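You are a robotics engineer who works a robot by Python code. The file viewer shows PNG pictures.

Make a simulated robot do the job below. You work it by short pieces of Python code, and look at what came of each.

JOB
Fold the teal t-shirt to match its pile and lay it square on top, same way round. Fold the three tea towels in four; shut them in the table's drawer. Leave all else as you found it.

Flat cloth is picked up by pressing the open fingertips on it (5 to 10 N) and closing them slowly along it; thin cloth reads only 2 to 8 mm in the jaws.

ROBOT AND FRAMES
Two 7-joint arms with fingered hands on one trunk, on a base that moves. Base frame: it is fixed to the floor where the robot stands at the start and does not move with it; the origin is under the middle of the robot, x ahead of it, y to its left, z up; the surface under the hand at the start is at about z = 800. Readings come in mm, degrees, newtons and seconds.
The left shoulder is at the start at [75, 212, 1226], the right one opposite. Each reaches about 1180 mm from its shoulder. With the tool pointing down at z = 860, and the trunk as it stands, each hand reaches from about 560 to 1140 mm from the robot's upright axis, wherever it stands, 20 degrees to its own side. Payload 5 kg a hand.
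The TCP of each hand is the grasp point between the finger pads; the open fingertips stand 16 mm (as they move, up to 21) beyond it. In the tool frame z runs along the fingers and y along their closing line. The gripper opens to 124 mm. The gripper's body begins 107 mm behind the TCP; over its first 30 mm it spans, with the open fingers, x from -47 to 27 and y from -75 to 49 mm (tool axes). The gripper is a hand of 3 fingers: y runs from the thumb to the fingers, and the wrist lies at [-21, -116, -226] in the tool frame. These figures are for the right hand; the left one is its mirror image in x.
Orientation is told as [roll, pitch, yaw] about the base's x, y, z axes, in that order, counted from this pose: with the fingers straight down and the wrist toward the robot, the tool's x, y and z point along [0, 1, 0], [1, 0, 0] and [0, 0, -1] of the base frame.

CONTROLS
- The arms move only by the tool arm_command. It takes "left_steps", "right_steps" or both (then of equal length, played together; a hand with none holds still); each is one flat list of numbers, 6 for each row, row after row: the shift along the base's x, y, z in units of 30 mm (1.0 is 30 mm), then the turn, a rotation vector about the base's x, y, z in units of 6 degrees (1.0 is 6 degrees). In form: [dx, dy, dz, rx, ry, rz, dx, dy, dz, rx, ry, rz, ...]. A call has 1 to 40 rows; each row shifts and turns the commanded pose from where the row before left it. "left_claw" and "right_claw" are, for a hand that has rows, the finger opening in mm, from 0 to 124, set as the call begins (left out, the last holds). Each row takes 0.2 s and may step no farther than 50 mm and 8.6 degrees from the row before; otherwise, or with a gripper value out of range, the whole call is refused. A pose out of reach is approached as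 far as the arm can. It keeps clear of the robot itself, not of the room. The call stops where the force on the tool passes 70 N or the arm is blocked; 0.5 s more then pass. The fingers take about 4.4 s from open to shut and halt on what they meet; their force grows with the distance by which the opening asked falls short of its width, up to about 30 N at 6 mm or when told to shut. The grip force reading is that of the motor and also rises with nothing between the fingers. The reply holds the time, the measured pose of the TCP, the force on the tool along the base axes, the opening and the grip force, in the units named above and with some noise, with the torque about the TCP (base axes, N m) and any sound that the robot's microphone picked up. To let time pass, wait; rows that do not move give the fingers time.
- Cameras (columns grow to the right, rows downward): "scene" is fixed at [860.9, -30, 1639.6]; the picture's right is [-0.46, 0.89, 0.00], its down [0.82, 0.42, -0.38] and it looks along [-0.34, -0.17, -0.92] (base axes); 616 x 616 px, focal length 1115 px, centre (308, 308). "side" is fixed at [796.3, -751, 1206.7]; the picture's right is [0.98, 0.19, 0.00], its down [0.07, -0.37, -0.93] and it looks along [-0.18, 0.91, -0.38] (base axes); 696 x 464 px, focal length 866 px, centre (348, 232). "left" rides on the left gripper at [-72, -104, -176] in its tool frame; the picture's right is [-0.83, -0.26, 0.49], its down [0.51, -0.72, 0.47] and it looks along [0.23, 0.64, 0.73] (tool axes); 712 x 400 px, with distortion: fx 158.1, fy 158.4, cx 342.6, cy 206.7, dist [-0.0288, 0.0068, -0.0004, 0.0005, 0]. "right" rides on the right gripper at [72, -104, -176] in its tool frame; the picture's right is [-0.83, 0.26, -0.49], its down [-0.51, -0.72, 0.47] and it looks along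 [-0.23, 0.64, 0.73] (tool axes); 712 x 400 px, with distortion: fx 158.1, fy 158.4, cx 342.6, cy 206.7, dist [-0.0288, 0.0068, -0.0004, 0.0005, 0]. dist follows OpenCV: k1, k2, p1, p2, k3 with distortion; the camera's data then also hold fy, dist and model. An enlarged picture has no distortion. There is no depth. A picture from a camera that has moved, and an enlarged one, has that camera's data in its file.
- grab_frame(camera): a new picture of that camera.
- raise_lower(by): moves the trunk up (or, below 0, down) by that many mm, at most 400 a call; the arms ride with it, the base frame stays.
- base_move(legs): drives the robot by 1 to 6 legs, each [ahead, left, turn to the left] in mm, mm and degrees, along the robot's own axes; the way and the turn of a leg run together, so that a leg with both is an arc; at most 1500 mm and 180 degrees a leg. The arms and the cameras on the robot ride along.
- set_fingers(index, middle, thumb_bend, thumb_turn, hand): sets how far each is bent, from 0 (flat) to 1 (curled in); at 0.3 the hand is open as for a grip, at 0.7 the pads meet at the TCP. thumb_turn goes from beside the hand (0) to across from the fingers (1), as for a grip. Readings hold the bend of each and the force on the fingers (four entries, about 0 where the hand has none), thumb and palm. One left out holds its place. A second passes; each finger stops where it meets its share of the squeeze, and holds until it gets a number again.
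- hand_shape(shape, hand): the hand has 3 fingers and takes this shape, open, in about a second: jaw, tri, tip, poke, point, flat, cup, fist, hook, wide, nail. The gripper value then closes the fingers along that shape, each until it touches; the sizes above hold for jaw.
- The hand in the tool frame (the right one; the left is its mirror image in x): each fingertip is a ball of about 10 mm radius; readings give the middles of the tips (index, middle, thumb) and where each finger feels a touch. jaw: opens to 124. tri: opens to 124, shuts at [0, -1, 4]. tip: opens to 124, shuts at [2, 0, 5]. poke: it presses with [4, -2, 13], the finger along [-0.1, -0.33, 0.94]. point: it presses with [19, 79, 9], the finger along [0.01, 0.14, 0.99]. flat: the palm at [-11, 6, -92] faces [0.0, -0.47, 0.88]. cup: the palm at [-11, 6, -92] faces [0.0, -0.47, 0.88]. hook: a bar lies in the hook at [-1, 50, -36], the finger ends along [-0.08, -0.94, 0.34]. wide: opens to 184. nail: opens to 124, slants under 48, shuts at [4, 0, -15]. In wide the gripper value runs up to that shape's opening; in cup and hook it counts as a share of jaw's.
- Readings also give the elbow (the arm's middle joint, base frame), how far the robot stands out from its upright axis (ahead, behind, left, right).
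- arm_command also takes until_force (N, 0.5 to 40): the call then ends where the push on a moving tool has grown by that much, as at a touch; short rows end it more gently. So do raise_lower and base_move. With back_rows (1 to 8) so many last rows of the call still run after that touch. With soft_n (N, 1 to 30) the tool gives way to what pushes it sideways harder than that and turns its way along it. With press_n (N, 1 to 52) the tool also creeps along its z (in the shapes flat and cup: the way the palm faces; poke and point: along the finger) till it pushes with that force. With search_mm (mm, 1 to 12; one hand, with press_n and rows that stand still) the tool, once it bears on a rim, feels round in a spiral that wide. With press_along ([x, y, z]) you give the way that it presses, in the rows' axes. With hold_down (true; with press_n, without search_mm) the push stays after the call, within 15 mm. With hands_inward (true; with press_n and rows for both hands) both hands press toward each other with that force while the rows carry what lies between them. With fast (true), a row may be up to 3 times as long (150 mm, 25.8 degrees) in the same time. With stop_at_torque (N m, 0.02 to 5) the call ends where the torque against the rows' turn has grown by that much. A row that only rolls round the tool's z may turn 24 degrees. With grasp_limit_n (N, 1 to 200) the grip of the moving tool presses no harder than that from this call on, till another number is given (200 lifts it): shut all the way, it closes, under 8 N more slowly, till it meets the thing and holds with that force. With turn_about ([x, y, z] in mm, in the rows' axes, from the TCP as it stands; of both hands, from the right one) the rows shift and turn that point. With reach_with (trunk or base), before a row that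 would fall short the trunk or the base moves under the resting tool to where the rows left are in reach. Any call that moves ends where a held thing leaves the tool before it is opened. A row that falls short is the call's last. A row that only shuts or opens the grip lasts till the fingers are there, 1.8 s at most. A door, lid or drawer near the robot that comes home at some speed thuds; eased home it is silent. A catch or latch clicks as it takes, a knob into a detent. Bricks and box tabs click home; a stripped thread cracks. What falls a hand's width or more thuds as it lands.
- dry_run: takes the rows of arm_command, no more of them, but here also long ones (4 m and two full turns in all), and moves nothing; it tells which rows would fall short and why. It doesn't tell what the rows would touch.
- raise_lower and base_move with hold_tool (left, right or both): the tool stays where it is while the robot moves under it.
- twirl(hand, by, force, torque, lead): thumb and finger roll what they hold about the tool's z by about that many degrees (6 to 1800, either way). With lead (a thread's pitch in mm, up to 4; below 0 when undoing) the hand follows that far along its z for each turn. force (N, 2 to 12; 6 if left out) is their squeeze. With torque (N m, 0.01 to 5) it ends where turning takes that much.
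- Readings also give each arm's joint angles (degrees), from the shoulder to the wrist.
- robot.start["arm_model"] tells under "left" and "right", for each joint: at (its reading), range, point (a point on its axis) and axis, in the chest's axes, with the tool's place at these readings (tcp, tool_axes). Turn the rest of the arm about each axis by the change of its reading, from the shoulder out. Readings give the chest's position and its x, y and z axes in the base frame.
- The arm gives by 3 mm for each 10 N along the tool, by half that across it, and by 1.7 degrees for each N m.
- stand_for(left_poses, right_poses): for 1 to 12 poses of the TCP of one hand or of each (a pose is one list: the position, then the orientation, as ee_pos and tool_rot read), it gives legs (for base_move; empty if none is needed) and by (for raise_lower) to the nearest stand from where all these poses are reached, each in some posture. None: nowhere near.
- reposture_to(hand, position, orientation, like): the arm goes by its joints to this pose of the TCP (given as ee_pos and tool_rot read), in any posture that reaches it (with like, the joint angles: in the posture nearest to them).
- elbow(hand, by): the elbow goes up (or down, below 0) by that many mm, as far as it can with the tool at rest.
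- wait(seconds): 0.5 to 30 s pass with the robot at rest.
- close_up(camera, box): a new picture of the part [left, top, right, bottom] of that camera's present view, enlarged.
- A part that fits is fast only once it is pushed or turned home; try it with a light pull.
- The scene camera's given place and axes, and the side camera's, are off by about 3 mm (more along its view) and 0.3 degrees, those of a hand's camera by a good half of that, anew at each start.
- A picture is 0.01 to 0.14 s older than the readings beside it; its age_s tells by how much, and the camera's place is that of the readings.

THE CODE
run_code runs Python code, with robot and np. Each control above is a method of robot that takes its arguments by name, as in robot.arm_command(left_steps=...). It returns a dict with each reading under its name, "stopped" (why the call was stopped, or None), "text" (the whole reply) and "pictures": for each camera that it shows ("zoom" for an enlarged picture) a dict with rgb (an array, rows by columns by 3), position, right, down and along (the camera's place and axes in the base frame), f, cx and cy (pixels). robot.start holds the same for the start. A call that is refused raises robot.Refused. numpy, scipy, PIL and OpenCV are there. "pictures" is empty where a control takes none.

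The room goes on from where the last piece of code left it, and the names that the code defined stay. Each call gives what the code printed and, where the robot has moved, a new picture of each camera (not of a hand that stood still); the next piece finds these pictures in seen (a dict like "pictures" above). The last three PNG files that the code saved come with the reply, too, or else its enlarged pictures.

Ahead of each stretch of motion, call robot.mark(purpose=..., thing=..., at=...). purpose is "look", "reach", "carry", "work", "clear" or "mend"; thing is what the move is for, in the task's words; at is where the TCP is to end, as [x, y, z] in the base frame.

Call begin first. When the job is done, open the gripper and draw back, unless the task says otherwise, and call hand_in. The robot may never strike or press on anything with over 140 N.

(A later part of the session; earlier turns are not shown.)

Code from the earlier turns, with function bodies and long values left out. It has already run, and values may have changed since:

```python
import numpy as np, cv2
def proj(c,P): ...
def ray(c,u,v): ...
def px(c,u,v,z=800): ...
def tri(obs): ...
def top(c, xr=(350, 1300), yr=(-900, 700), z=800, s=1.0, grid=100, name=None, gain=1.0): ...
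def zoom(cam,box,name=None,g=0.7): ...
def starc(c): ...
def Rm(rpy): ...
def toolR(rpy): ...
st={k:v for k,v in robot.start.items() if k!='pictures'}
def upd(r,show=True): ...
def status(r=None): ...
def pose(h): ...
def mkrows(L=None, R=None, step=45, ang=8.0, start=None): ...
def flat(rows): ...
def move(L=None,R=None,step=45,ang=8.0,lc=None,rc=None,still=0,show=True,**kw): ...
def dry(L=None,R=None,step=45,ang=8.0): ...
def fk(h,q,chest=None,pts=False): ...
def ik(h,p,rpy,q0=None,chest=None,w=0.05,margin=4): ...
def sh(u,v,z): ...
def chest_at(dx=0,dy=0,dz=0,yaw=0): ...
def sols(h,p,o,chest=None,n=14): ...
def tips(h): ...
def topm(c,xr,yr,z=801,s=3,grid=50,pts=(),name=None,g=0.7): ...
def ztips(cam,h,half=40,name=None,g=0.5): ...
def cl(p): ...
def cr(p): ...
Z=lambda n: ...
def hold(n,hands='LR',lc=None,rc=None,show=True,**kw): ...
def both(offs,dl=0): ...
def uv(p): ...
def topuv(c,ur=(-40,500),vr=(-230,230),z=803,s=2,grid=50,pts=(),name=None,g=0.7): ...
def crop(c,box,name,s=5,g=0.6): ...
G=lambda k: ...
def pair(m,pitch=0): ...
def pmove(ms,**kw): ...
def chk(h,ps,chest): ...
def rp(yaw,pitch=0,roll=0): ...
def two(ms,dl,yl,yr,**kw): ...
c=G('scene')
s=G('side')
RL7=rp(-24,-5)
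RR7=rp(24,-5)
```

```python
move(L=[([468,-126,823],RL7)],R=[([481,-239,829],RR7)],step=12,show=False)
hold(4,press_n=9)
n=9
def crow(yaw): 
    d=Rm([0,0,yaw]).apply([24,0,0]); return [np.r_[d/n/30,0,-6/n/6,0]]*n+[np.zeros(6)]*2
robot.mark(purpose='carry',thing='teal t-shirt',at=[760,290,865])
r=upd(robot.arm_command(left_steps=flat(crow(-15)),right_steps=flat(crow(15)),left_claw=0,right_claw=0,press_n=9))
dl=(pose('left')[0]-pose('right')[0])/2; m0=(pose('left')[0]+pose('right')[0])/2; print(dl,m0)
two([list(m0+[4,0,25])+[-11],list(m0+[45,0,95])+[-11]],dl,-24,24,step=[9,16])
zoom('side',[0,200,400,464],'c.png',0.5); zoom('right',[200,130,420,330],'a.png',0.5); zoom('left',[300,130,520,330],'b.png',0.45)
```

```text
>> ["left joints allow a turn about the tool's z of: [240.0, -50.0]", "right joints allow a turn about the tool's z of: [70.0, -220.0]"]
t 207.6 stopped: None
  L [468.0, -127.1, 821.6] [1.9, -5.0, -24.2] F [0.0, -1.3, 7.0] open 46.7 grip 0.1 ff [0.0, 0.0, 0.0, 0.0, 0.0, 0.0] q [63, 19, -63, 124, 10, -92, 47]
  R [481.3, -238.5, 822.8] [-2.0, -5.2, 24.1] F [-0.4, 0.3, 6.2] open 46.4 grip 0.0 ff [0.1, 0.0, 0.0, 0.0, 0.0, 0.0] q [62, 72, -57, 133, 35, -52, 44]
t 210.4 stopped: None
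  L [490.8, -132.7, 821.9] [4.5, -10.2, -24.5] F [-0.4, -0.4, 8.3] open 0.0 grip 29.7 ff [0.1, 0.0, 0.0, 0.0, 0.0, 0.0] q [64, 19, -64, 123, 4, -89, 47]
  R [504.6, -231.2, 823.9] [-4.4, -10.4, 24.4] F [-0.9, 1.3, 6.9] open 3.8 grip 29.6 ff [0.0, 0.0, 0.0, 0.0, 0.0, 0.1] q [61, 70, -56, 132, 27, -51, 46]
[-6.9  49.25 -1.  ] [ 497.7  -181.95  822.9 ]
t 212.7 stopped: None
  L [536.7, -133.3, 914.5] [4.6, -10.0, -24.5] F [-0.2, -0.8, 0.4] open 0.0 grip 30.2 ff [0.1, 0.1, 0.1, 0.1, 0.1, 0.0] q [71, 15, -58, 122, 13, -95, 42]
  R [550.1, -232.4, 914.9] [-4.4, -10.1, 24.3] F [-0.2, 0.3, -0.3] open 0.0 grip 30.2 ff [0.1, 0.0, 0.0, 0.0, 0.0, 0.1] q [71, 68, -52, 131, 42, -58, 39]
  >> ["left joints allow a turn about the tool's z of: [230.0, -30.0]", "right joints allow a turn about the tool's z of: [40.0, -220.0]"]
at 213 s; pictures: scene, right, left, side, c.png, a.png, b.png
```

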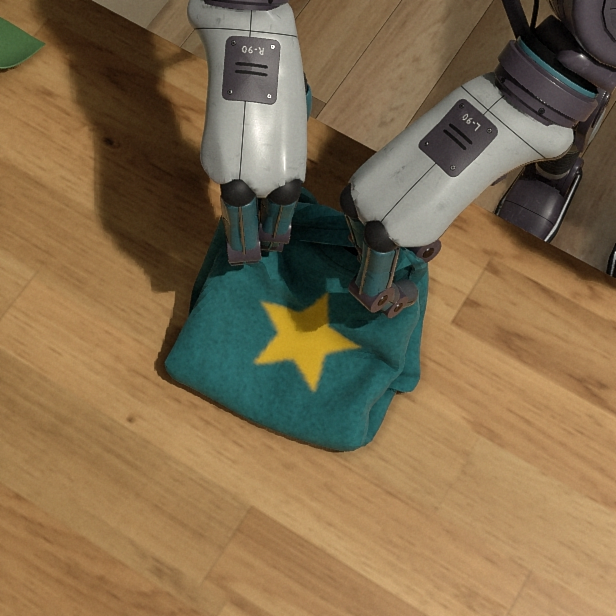

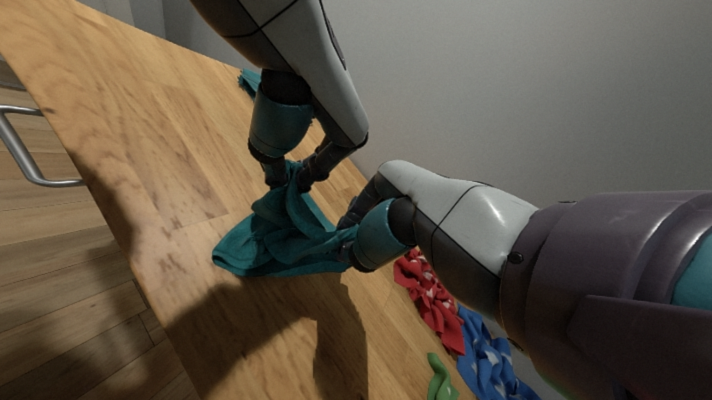

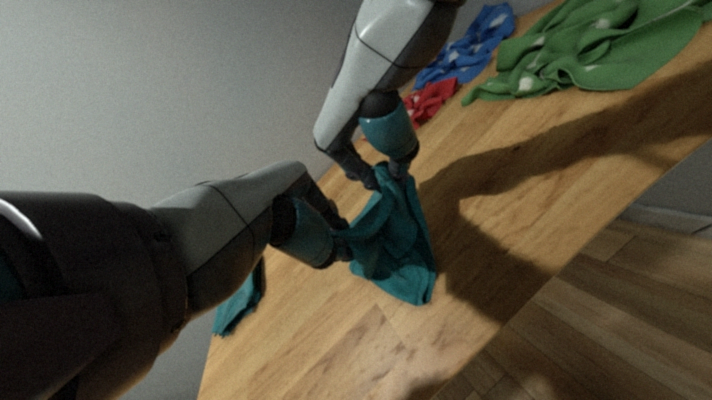

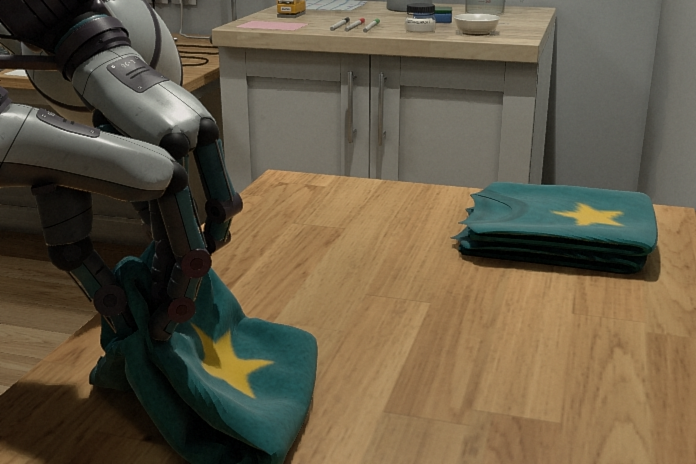

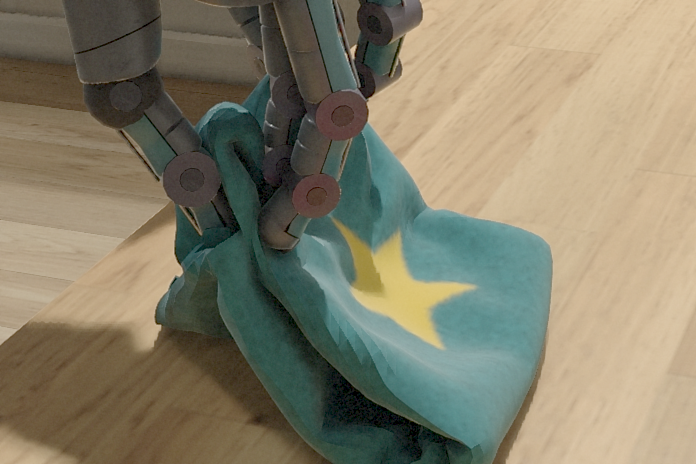

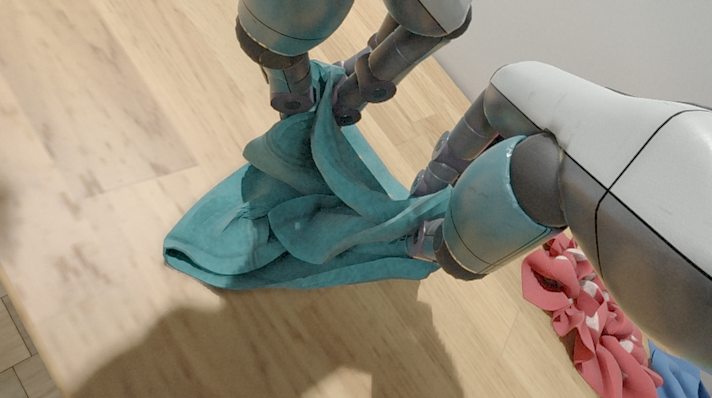

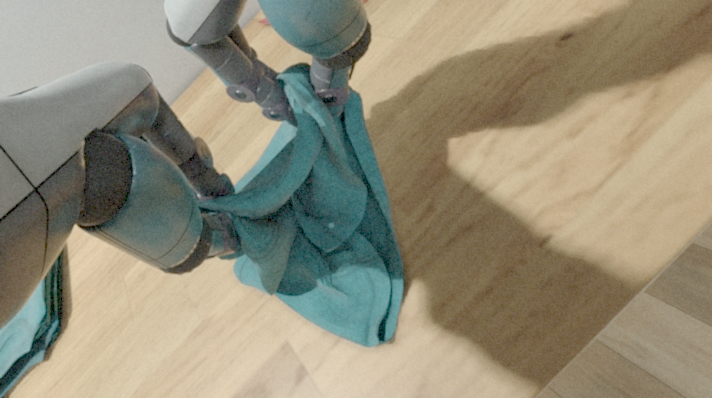

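```python
robot.mark(purpose='mend',thing='teal t-shirt',at=[468,-126,820])
two([list(m0+[8,0,35])+[-11],list(m0+[0,0,14])+[-11]],dl,-24,24,step=[18,10],show=False)
RL8=rp(-20,-14)
move(L=[([466,-128,842],RL8)],step=3.2,lc=50)
topm(G('left'),(400,660),(-300,-50),z=805,s=3,name='b.png',g=.45,pts=tips('left')); zoom('right',[200,130,420,330],'a.png',0.5); zoom('left',[280,160,460,320],'c.png',0.45); print(tips('left').round())
```

```text
>> ["left joints allow a turn about the tool's z of: [230.0, -40.0]", "right joints allow a turn about the tool's z of: [40.0, -230.0]"]
t 217.0 stopped: None
  L [466.0, -128.7, 842.3] [4.8, -13.2, -20.6] F [0.2, -0.4, 1.0] open 51.3 grip 0.0 ff [0.0, 0.0, 0.0, 0.0, 0.0, 0.0] q [62, 18, -66, 128, -2, -94, 50]
  R [504.0, -231.4, 837.9] [-4.5, -9.8, 24.3] F [0.3, -0.4, 0.7] open 0.0 grip 29.7 ff [0.0, 0.0, 0.0, 0.1, 0.1, 0.1] q [62, 71, -56, 133, 29, -52, 46]
  >> ["left joints allow a turn about the tool's z of: [230.0, -40.0]"]
[[ 497. -148.  844.]
 [ 504. -125.  847.]
 [ 434. -116.  831.]]
at 217 s; pictures: scene, right, left, side, b.png, a.png, c.png
```

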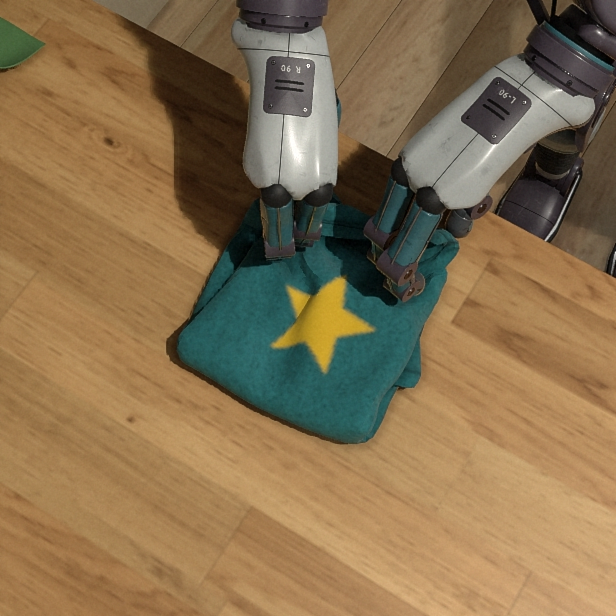

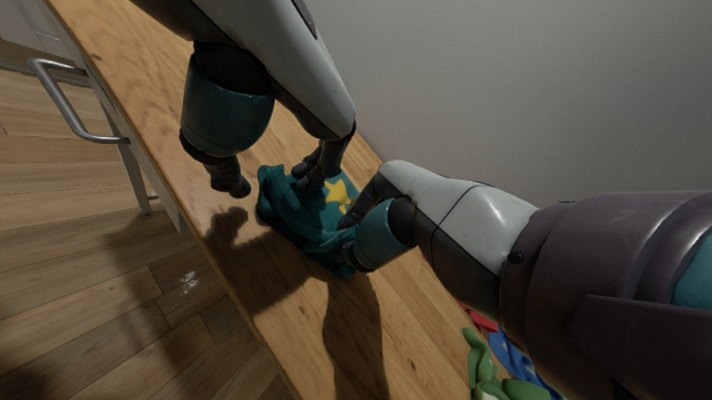

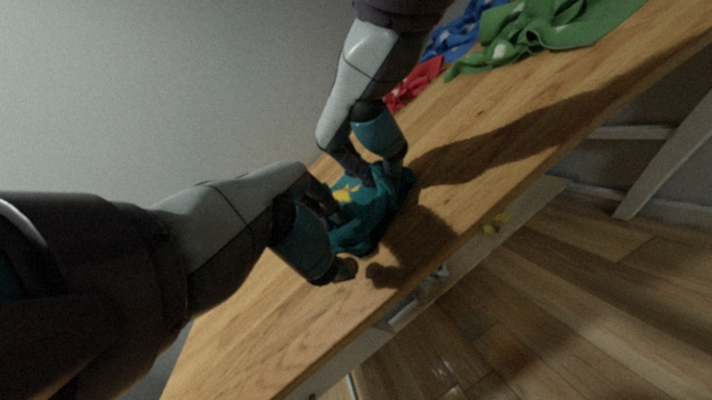

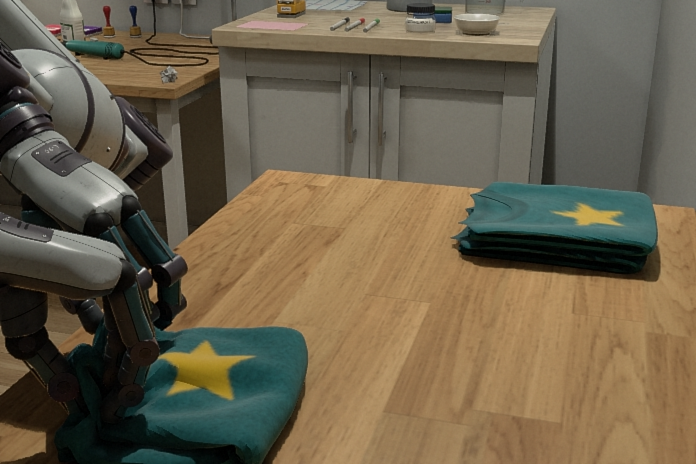

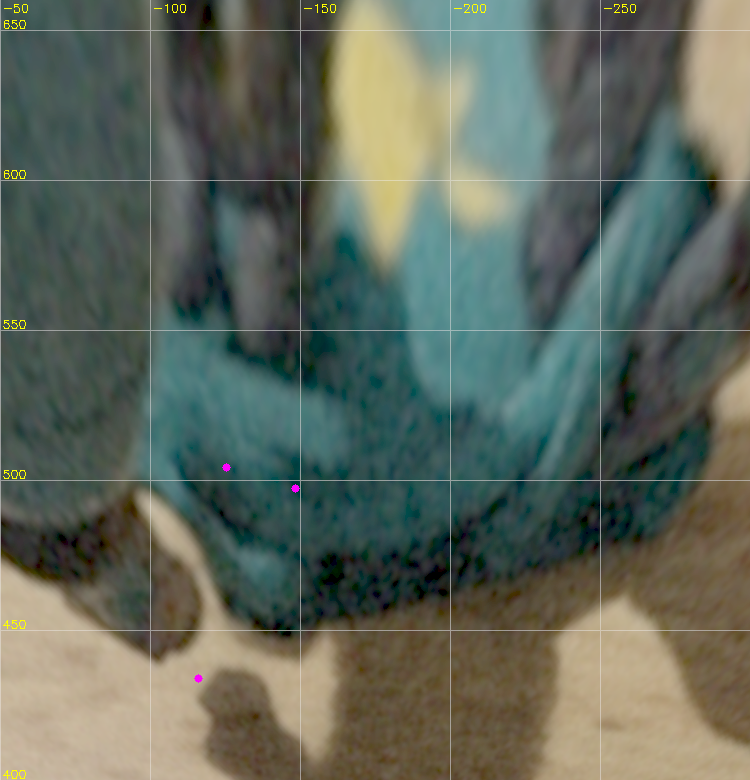

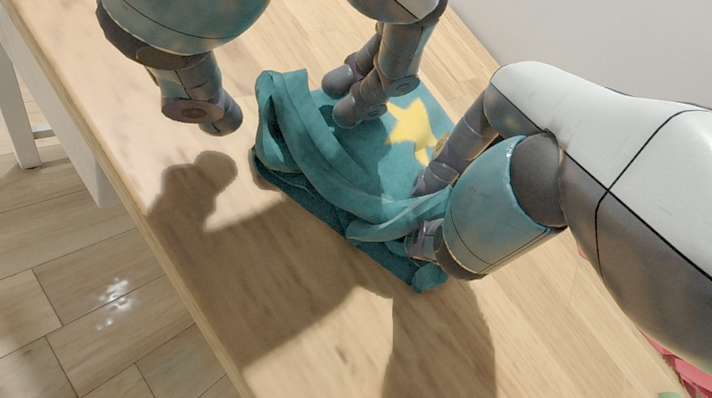

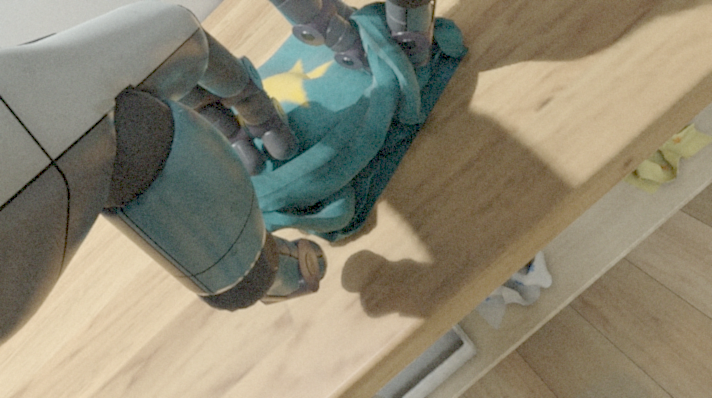

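```python
def tilt(yaw,t): return Rm([0,0,yaw])*Rm([0,t,0])   # t<0: thumb lower
RL9=tilt(-58,-10); RR9=rp(8,-8)
pr=pose('right')[0]
move(L=[([478,-124,850],RL9),([478,-124,824],RL9)],R=[(pr+[0,-4,0],RR9),(pr+[0,-4,-4],RR9)],step=[10,10],lc=30,show=False)
hold(4,hands='L',press_n=9)
zoom('right',[200,130,420,330],'a.png',0.5); zoom('left',[280,160,460,320],'c.png',0.45); print(tips('left').round())
```

```text
>> ["left joints allow a turn about the tool's z of: [210.0, -80.0]", "right joints allow a turn about the tool's z of: [60.0, -240.0]"]
t 220.3 stopped: None
  L [478.6, -125.1, 818.8] [0.1, -10.0, -57.9] F [-0.7, -0.6, 6.1] open 12.2 grip 0.9 ff [0.0, 0.0, 0.1, 0.0, 0.1, 0.0] q [69, 30, -64, 121, 38, -62, 19]
  R [503.7, -234.9, 834.4] [-1.6, -7.9, 8.1] F [0.1, 0.0, 1.9] open 0.0 grip 29.8 ff [0.0, 0.0, 0.0, 0.0, 0.0, 0.0] q [60, 67, -54, 134, 24, -66, 60]
[[ 480. -141.  817.]
 [ 500. -131.  817.]
 [ 470. -111.  812.]]
at 221 s; pictures: scene, right, left, side, a.png, c.png
```

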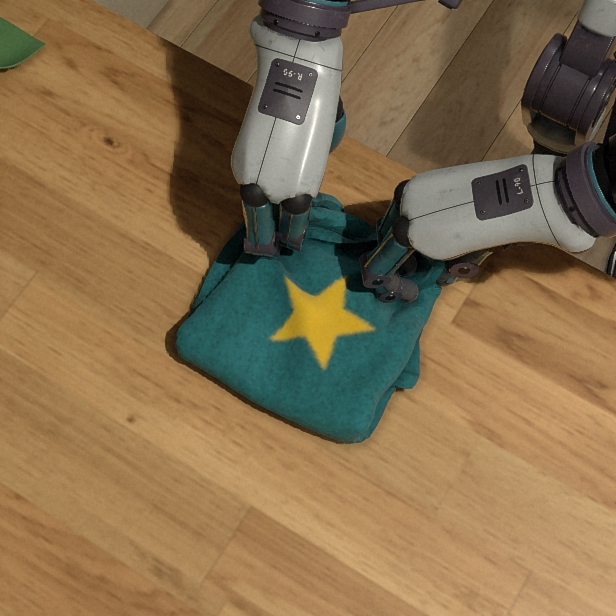

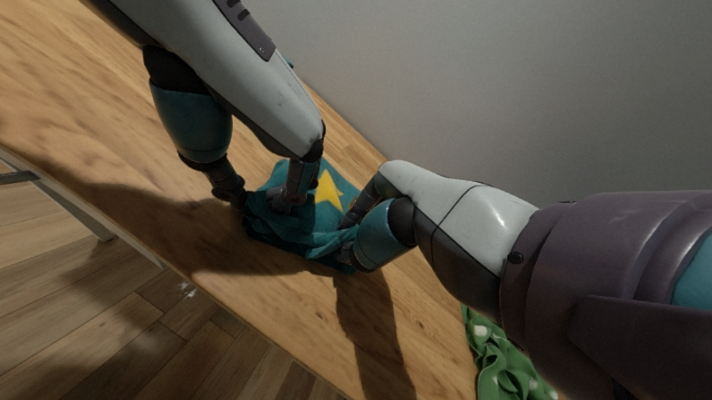

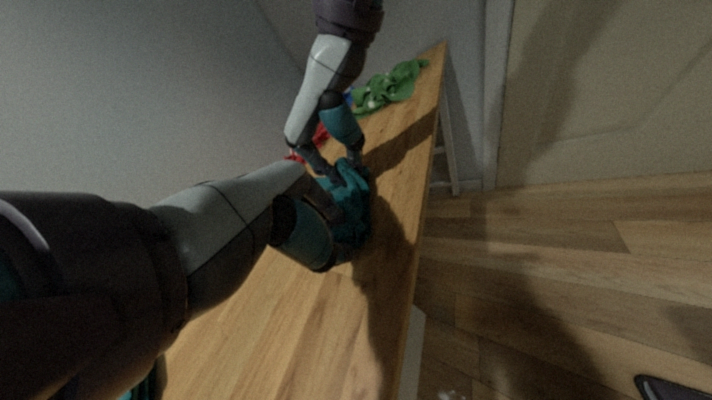

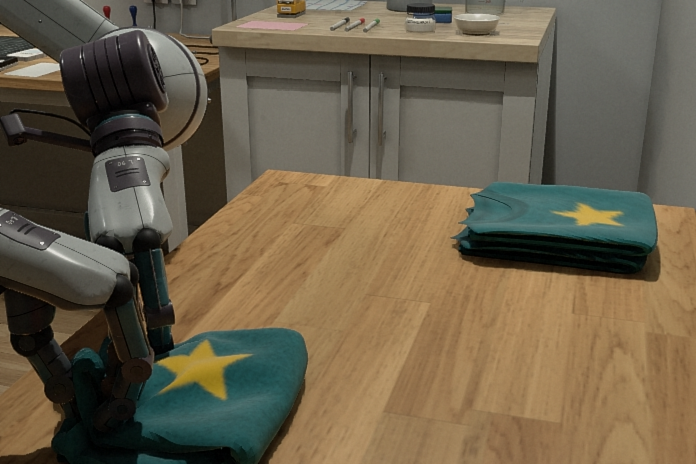

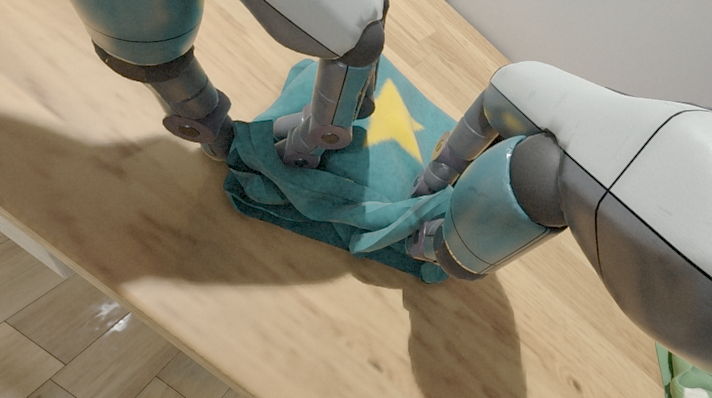

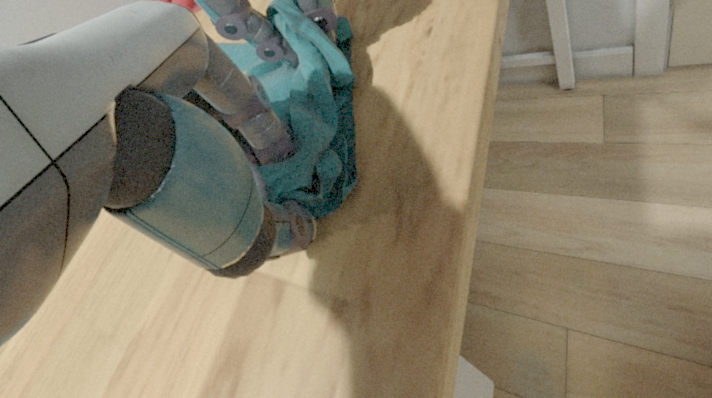

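```python
d=Rm([0,0,-58]).apply([10,0,0]); ax=Rm([0,0,-58]).apply([0,-4,0]); n=6
r=upd(robot.arm_command(left_steps=flat([np.r_[d/n/30,ax/n/6]]*n+[np.zeros(6)]*3),left_claw=0,press_n=9))
robot.mark(purpose='carry',thing='teal t-shirt',at=[760,290,865])
pl,ol=pose('left'); pr,orr=pose('right')
move(L=[(pl+[4,4,25],None),(pl+[55,12,100],None)],R=[(pr+[2,0,15],None),(pr+[35,0,88],None)],step=[9,16])
zoom('side',[0,200,400,464],'c.png',0.5); zoom('right',[200,130,420,330],'a.png',0.5); zoom('left',[280,130,500,330],'b.png',0.45)
```

```text
t 225.4 stopped: None
  L [484.7, -132.7, 817.3] [0.2, -13.9, -57.9] F [-1.3, 1.8, 8.6] open 1.9 grip 30.5 ff [0.1, 0.1, 0.0, 0.0, 0.0, 0.0] q [67, 30, -63, 121, 36, -58, 18]
  R [503.6, -234.8, 834.6] [-1.6, -7.9, 8.1] F [0.1, 0.0, 1.7] open 0.0 grip 30.4 ff [0.0, 0.1, 0.1, 0.1, 0.1, 0.0] q [60, 67, -54, 134, 24, -66, 60]
t 227.7 stopped: None
  L [539.9, -122.3, 913.5] [0.0, -13.7, -57.9] F [-0.1, -0.7, 0.6] open 0.0 grip 29.8 ff [0.1, 0.0, 0.0, 0.0, 0.0, 0.1] q [77, 29, -58, 119, 47, -64, 16]
  R [539.5, -235.3, 921.6] [-1.6, -7.8, 8.1] F [0.1, -0.1, -0.3] open 0.0 grip 29.5 ff [0.0, 0.0, 0.1, 0.0, 0.0, 0.0] q [70, 65, -50, 134, 36, -73, 55]
  >> ["left joints allow a turn about the tool's z of: [200.0, -80.0]", "right joints allow a turn about the tool's z of: [50.0, -230.0]"]
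at 228 s; pictures: scene, right, left, side, c.png, a.png, b.png
```

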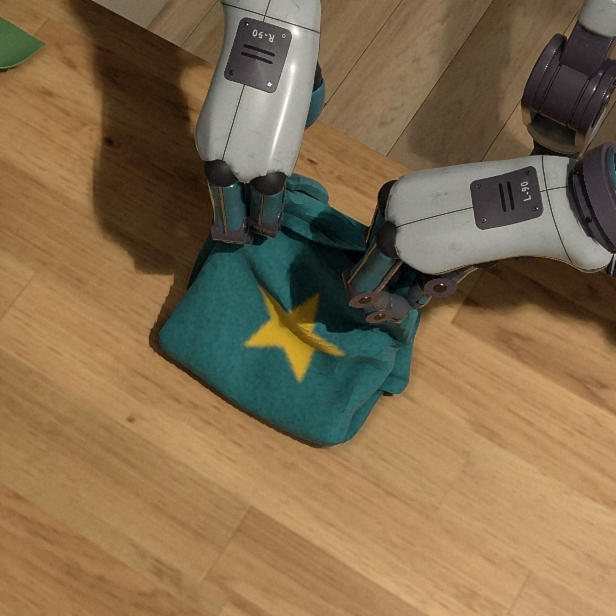

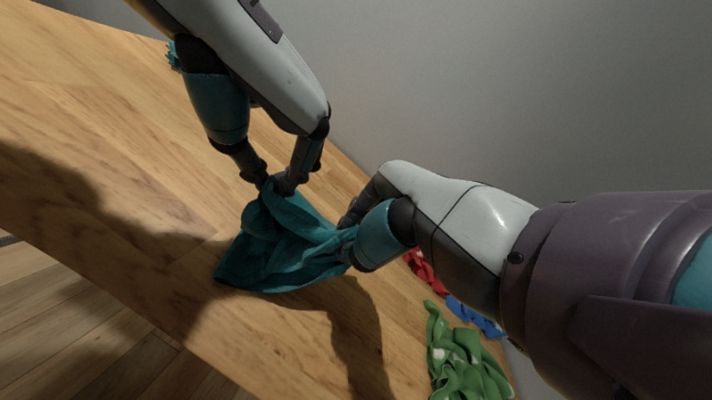

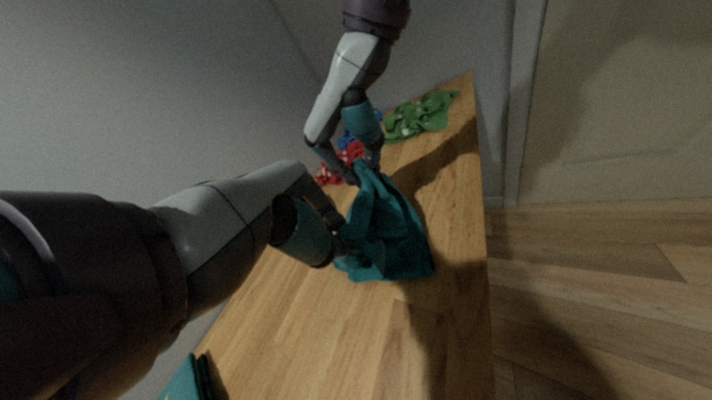

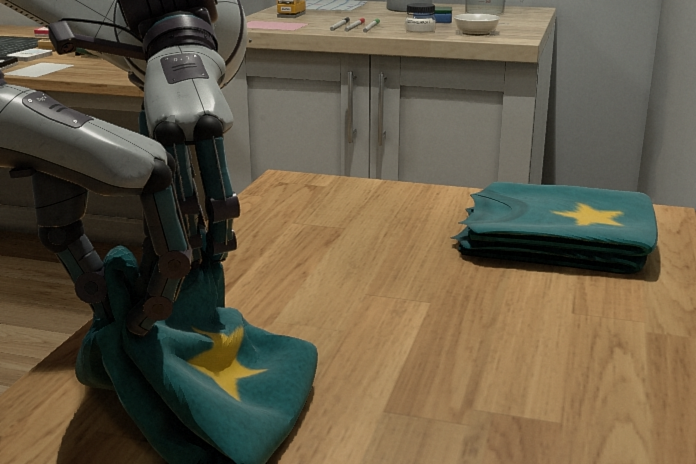

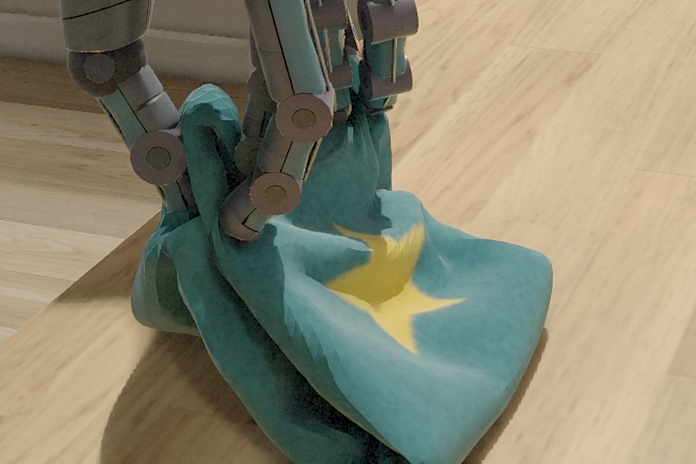

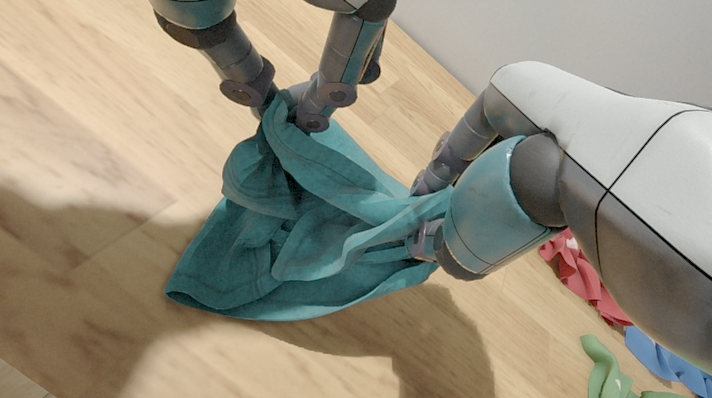

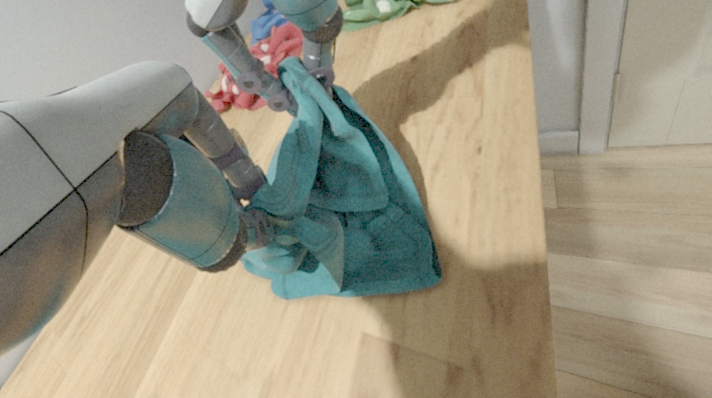

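```python
zr=zoom('right',[200,130,420,330]); zl=zoom('left',[280,130,500,330])
print('corner',tri([(zr,168,293),(zl,441,277)]))
for p in [(441,279),(400,290),(340,296),(285,298),(270,280),(245,265)]: print(p,px(zl,*p,806))
topm(G('left'),(420,700),(-300,-40),z=806,s=3,name='a.png',g=.45);topm(G('scene'),(420,700),(-300,-40),z=815,s=3,name='b.png',g=.5)
print(st['left_elbow'],st['right_elbow'])
```

```text
corner (array([ 450.8, -132.2,  811.8]), [1.7, 1.7])
(441, 279) [ 450.1 -132.8  806. ]
(400, 290) [ 477.5 -120.6  806. ]
(340, 296) [ 523.9 -108.3  806. ]
(285, 298) [575.8 -97.7 806. ]
(270, 280) [ 598.4 -111.   806. ]
(245, 265) [ 636.8 -121.8  806. ]
[321.3, 417.9, 952.1] [151.0, -635.0, 1072.0]
at 228 s; pictures: a.png, b.png
```

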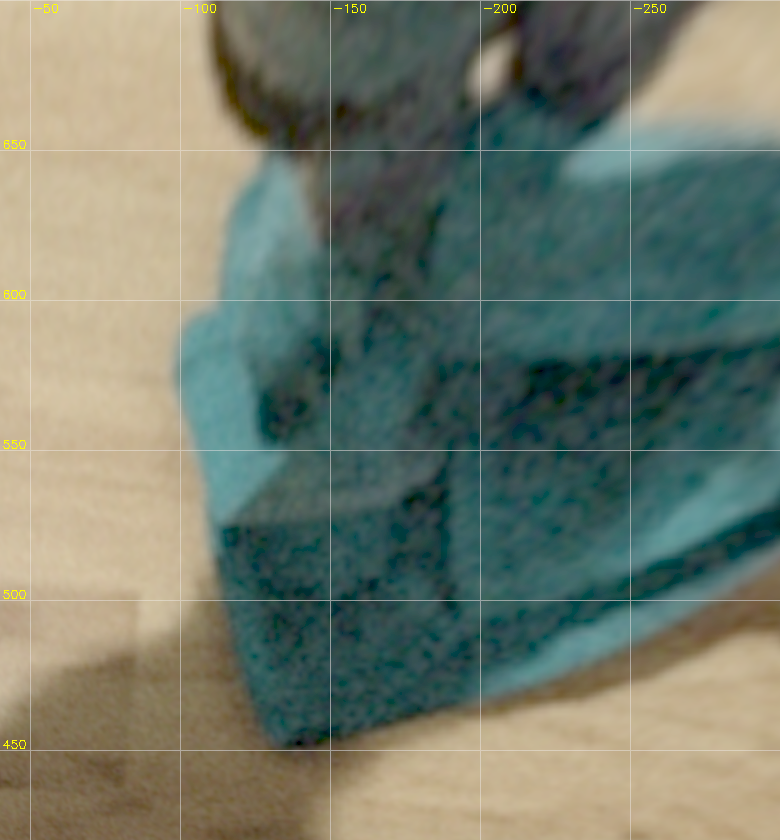

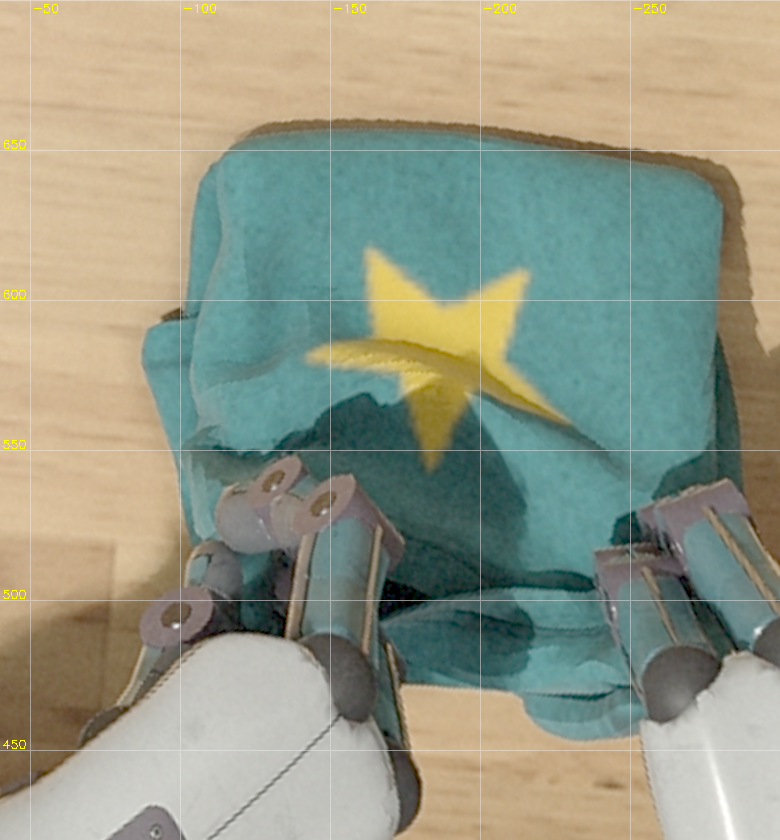

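```python
robot.mark(purpose='mend',thing='teal t-shirt',at=[503,-145,820])
move(L=[([500,-122,862],None),([484,-120,845],None)],R=[([512,-230,860],None),([504,-229,838],None)],step=[16,10],show=False)
RLa=tilt(-74,-30)
move(L=[([488,-114,856],tilt(-64,-20)),([497,-124,850],RLa)],step=[3.5,5],lc=44,show=False)
move(L=[([497,-124,836],RLa)],step=8,show=False)
hold(3,hands='L',press_n=4,press_along=[0,0,-1])
zoom('right',[200,130,420,330],'a.png',0.5); zoom('left',[280,160,460,320],'c.png',0.45); print(tips('left').round(),st['left_elbow'])
```

```text
>> ["left joints allow a turn about the tool's z of: [220.0, -100.0]", "right joints allow a turn about the tool's z of: [60.0, -240.0]"]
  >> ["left joints allow a turn about the tool's z of: [270.0, -140.0]"]
  >> ["left joints allow a turn about the tool's z of: [270.0, -140.0]"]
t 234.0 stopped: None
  L [496.7, -124.1, 833.3] [0.0, -29.8, -73.9] F [-0.3, -0.9, 0.9] open 38.6 grip 4.5 ff [0.0, 0.0, 0.1, 0.0, 0.1, 0.0] q [70, 38, -66, 116, 66, -31, -13]
  R [503.8, -229.0, 838.8] [-1.6, -7.9, 8.1] F [0.2, -0.3, 0.7] open 0.0 grip 30.2 ff [0.1, 0.0, 0.0, 0.0, 0.0, 0.0] q [61, 66, -54, 135, 24, -67, 60]
[[ 496. -149.  843.]
 [ 519. -145.  844.]
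 [ 490. -106.  821.]] [259.0, 481.0, 939.0]
at 234 s; pictures: scene, right, left, side, a.png, c.png
```

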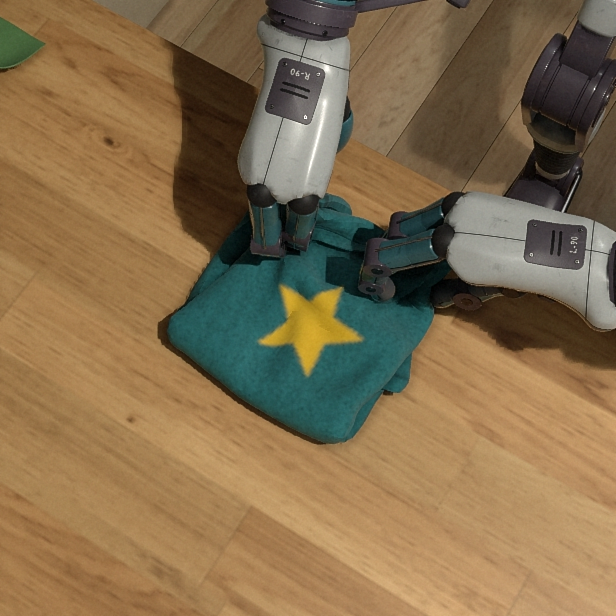

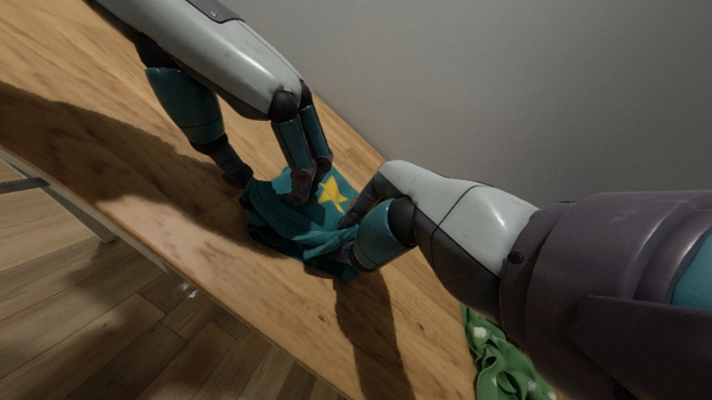

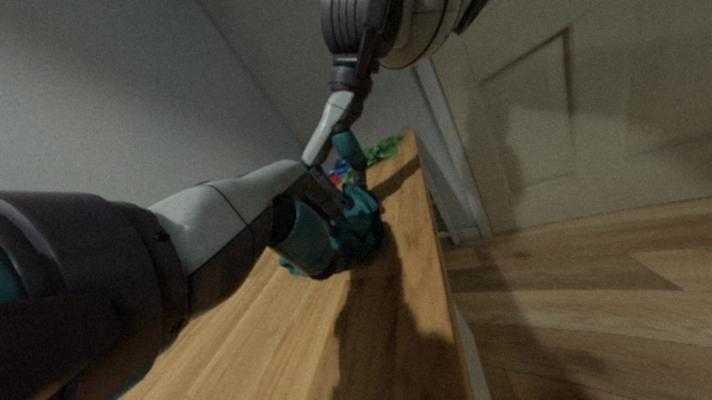

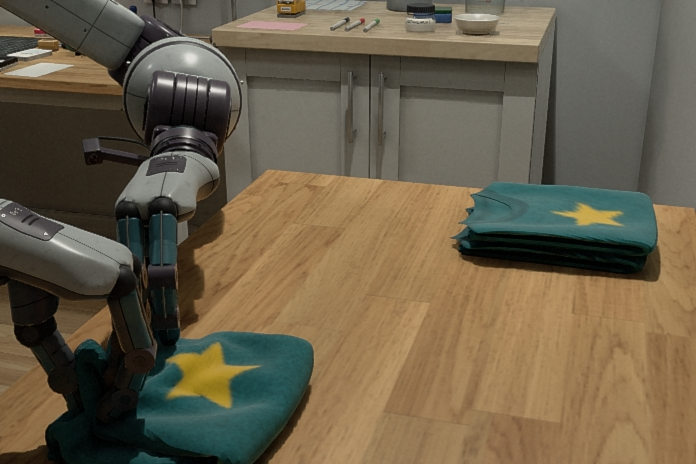

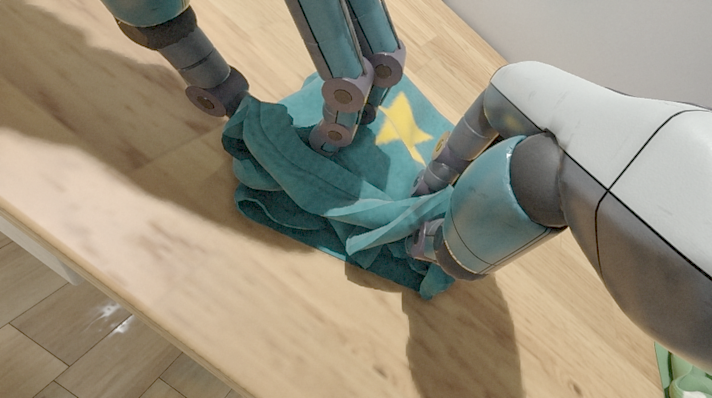

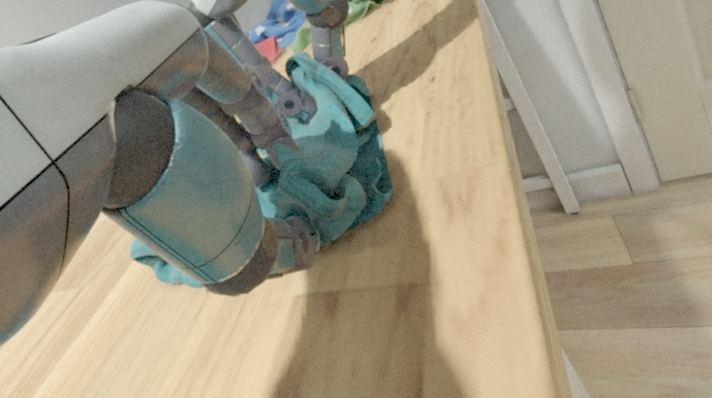

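```python
status(); print(st['left_bend'],st['left_fingertips'])
zoom('right',[205,150,285,220],'a.png',0.4); zoom('scene',[400,250,520,370],'b.png',0.4); zoom('left',[305,230,385,300],'c.png',0.4);
```

```text
t 234.0 stopped: None
  L [496.7, -124.1, 833.3] [0.0, -29.8, -73.9] F [-0.3, -0.9, 0.9] open 38.6 grip 4.5 ff [0.0, 0.0, 0.1, 0.0, 0.1, 0.0] q [70, 38, -66, 116, 66, -31, -13]
  R [503.8, -229.0, 838.8] [-1.6, -7.9, 8.1] F [0.2, -0.3, 0.7] open 0.0 grip 30.2 ff [0.1, 0.0, 0.0, 0.0, 0.0, 0.0] q [61, 66, -54, 135, 24, -67, 60]
[0.61, 0.59, 0.59, 1.0] [[-8.0, 25.3, 3.6], [15.3, 28.3, 3.8], [-1.4, -22.7, 1.3]]
at 234 s; pictures: a.png, b.png, c.png
```

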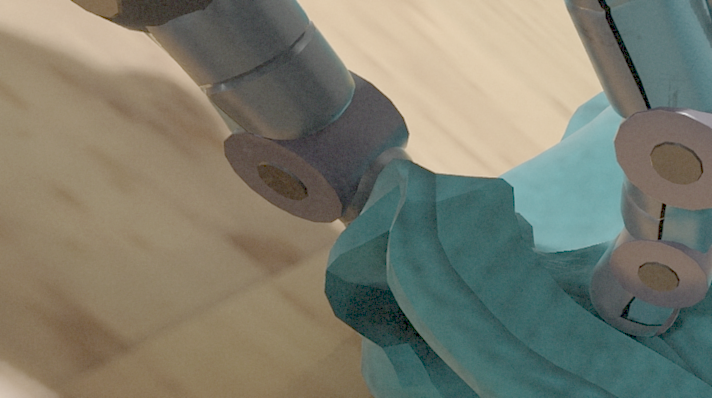

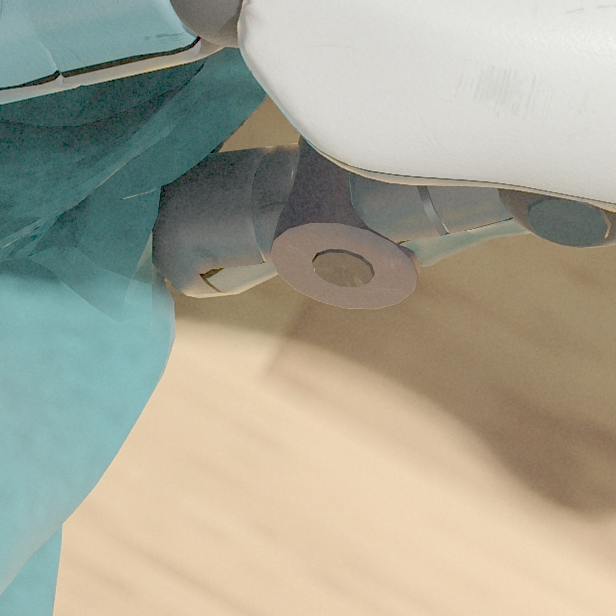

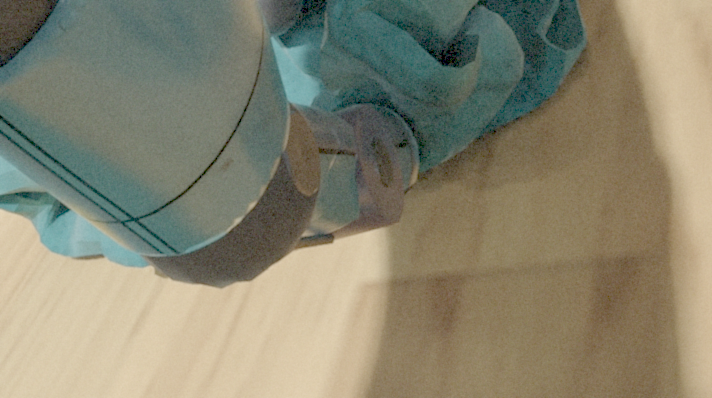

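```python
robot.mark(purpose='mend',thing='teal t-shirt',at=[503,-145,820])
p=pose('left')[0]
r=move(L=[(p+[-1,4,-13],RLa)],step=2.5,lc=48,until_force=3)
print(tips('left').round(1),st['left_bend'])
zoom('scene',[400,250,520,370],'b.png',0.4); zoom('left',[290,200,420,310],'c.png',0.4);
```

```text
t 235.8 stopped: stopped in row 4 (left hand): the force on the tool changed by as much as was asked; the commanded pose now lies on the row's line, as far along as the tool got
  L [496.2, -123.0, 831.0] [0.1, -30.3, -73.9] F [0.0, -2.4, 3.8] open 48.3 grip 0.0 ff [0.0, 0.0, 0.1, 0.0, 3.1, 0.0] q [70, 38, -66, 115, 66, -30, -14]
  R [503.5, -229.2, 838.8] [-1.6, -7.9, 8.1] F [0.3, -0.2, 0.6] open 0.0 grip 30.1 ff [0.0, 0.0, 0.0, 0.0, 0.1, 0.0] q [61, 66, -54, 135, 24, -67, 60]
  >> ["left joints allow a turn about the tool's z of: [270.0, -140.0]", "stopped in row 4 (left hand): the force on the tool changed by as much as was asked; the commanded pose now lies on the row's line, as far along as the tool got"]
[[ 497.9 -156.   843.7]
 [ 518.8 -147.7  844.9]
 [ 488.7  -96.2  811.6]] [0.55, 0.55, 0.55, 1.0]
at 236 s; pictures: scene, left, side, b.png, c.png
```

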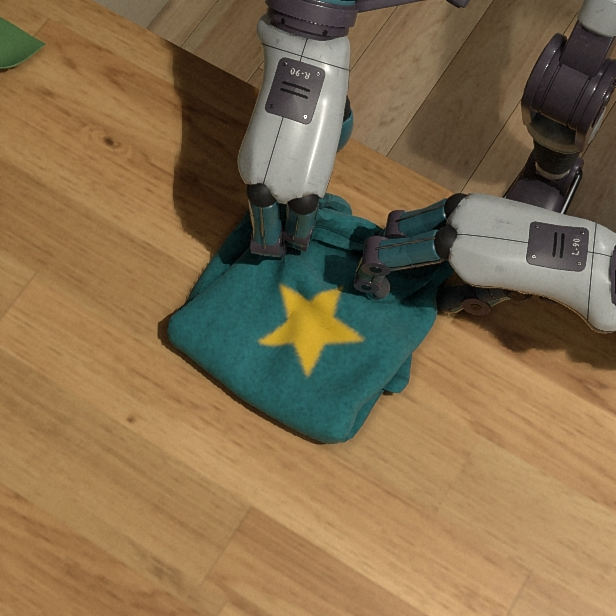

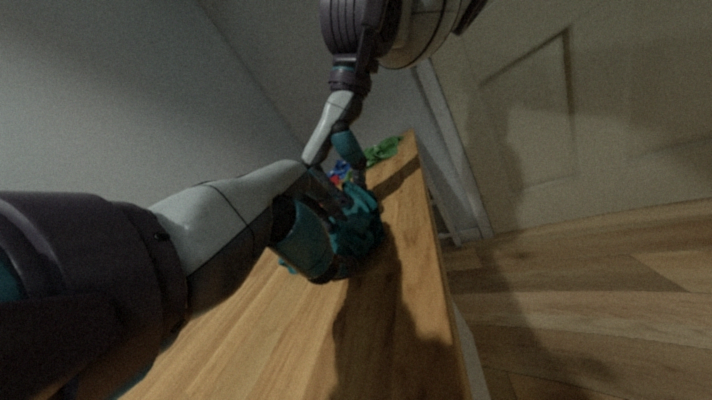

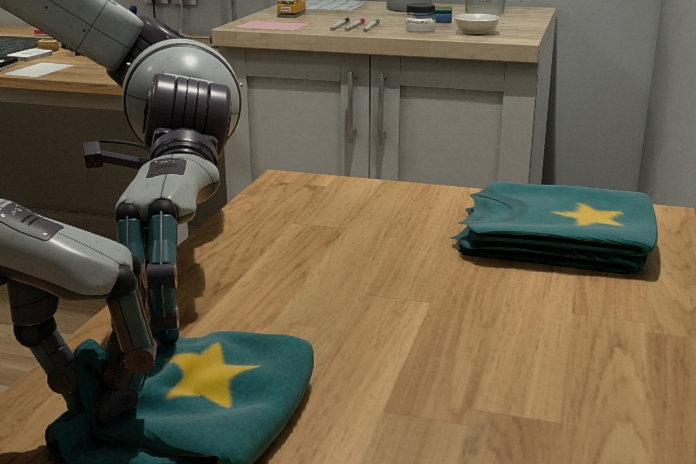

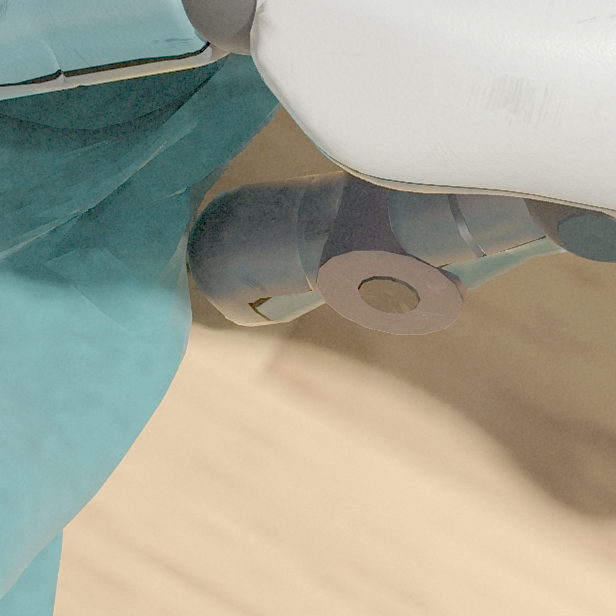

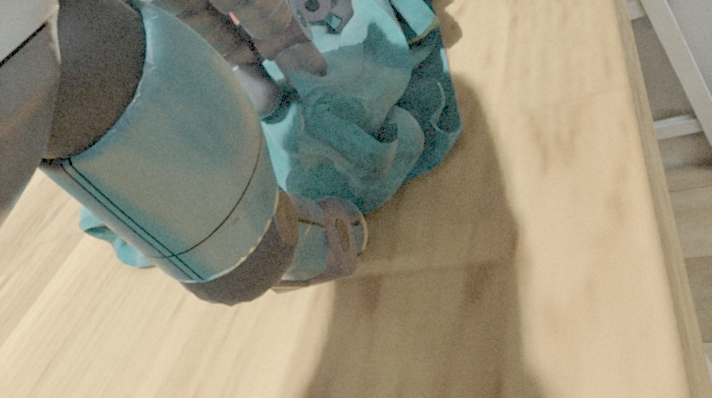

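```python
p=pose('left')[0]; dd=Rm([0,0,-74]).apply([1,0,0])
move(L=[(p+15*dd+[0,0,-0.5],RLa)],step=4,show=False)
n=9
rows=[np.r_[(14*dd+[0,0,-12.5])/n/30,0,0,0]]*n+[np.zeros(6)]*3
r=upd(robot.arm_command(left_steps=flat(rows),left_claw=0)); print(tips('left').round(1))
robot.mark(purpose='carry',thing='teal t-shirt',at=[760,290,865])
pl=pose('left')[0]; pr=pose('right')[0]
move(L=[(pl+[2,6,25],None),(pl+[38,20,98],tilt(-70,-22))],R=[(pr+[2,0,10],None),(pr+[35,0,84],None)],step=[9,16])
zoom('side',[0,200,400,464],'c.png',0.5); zoom('right',[200,130,420,330],'a.png',0.5); zoom('left',[260,130,480,330],'b.png',0.45)
```

```text
>> ["left joints allow a turn about the tool's z of: [270.0, -140.0]"]
t 239.9 stopped: None
  L [503.8, -150.2, 820.7] [-0.3, -30.0, -74.2] F [-0.4, 1.1, 9.0] open 7.6 grip 30.4 ff [0.0, 0.1, 0.0, 0.0, 0.1, 0.1] q [70, 34, -67, 112, 65, -31, -14]
  R [503.3, -228.8, 839.3] [-1.6, -7.9, 8.1] F [0.2, -0.2, 0.5] open 0.0 grip 29.6 ff [0.0, 0.0, 0.0, 0.0, 0.0, 0.1] q [61, 66, -54, 135, 24, -67, 60]
[[ 500.4 -166.7  822.7]
 [ 522.3 -157.1  823.3]
 [ 500.  -143.9  815.9]]
t 242.3 stopped: None
  L [542.4, -132.1, 915.0] [0.1, -22.0, -69.8] F [-0.9, -3.6, 0.6] open 2.7 grip 29.7 ff [0.0, 0.0, 0.1, 0.0, 0.0, 0.1] q [79, 33, -62, 115, 62, -47, 0]
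  R [539.4, -228.2, 922.6] [-1.5, -7.9, 8.1] F [0.7, 2.3, -0.3] open 0.0 grip 29.4 ff [0.0, 0.1, 0.0, 0.0, 0.0, 0.1] q [69, 64, -49, 134, 36, -74, 55]
  >> ["left joints allow a turn about the tool's z of: [190.0, -100.0]", "right joints allow a turn about the tool's z of: [50.0, -230.0]"]
at 243 s; pictures: scene, right, left, side, c.png, a.png, b.png
```

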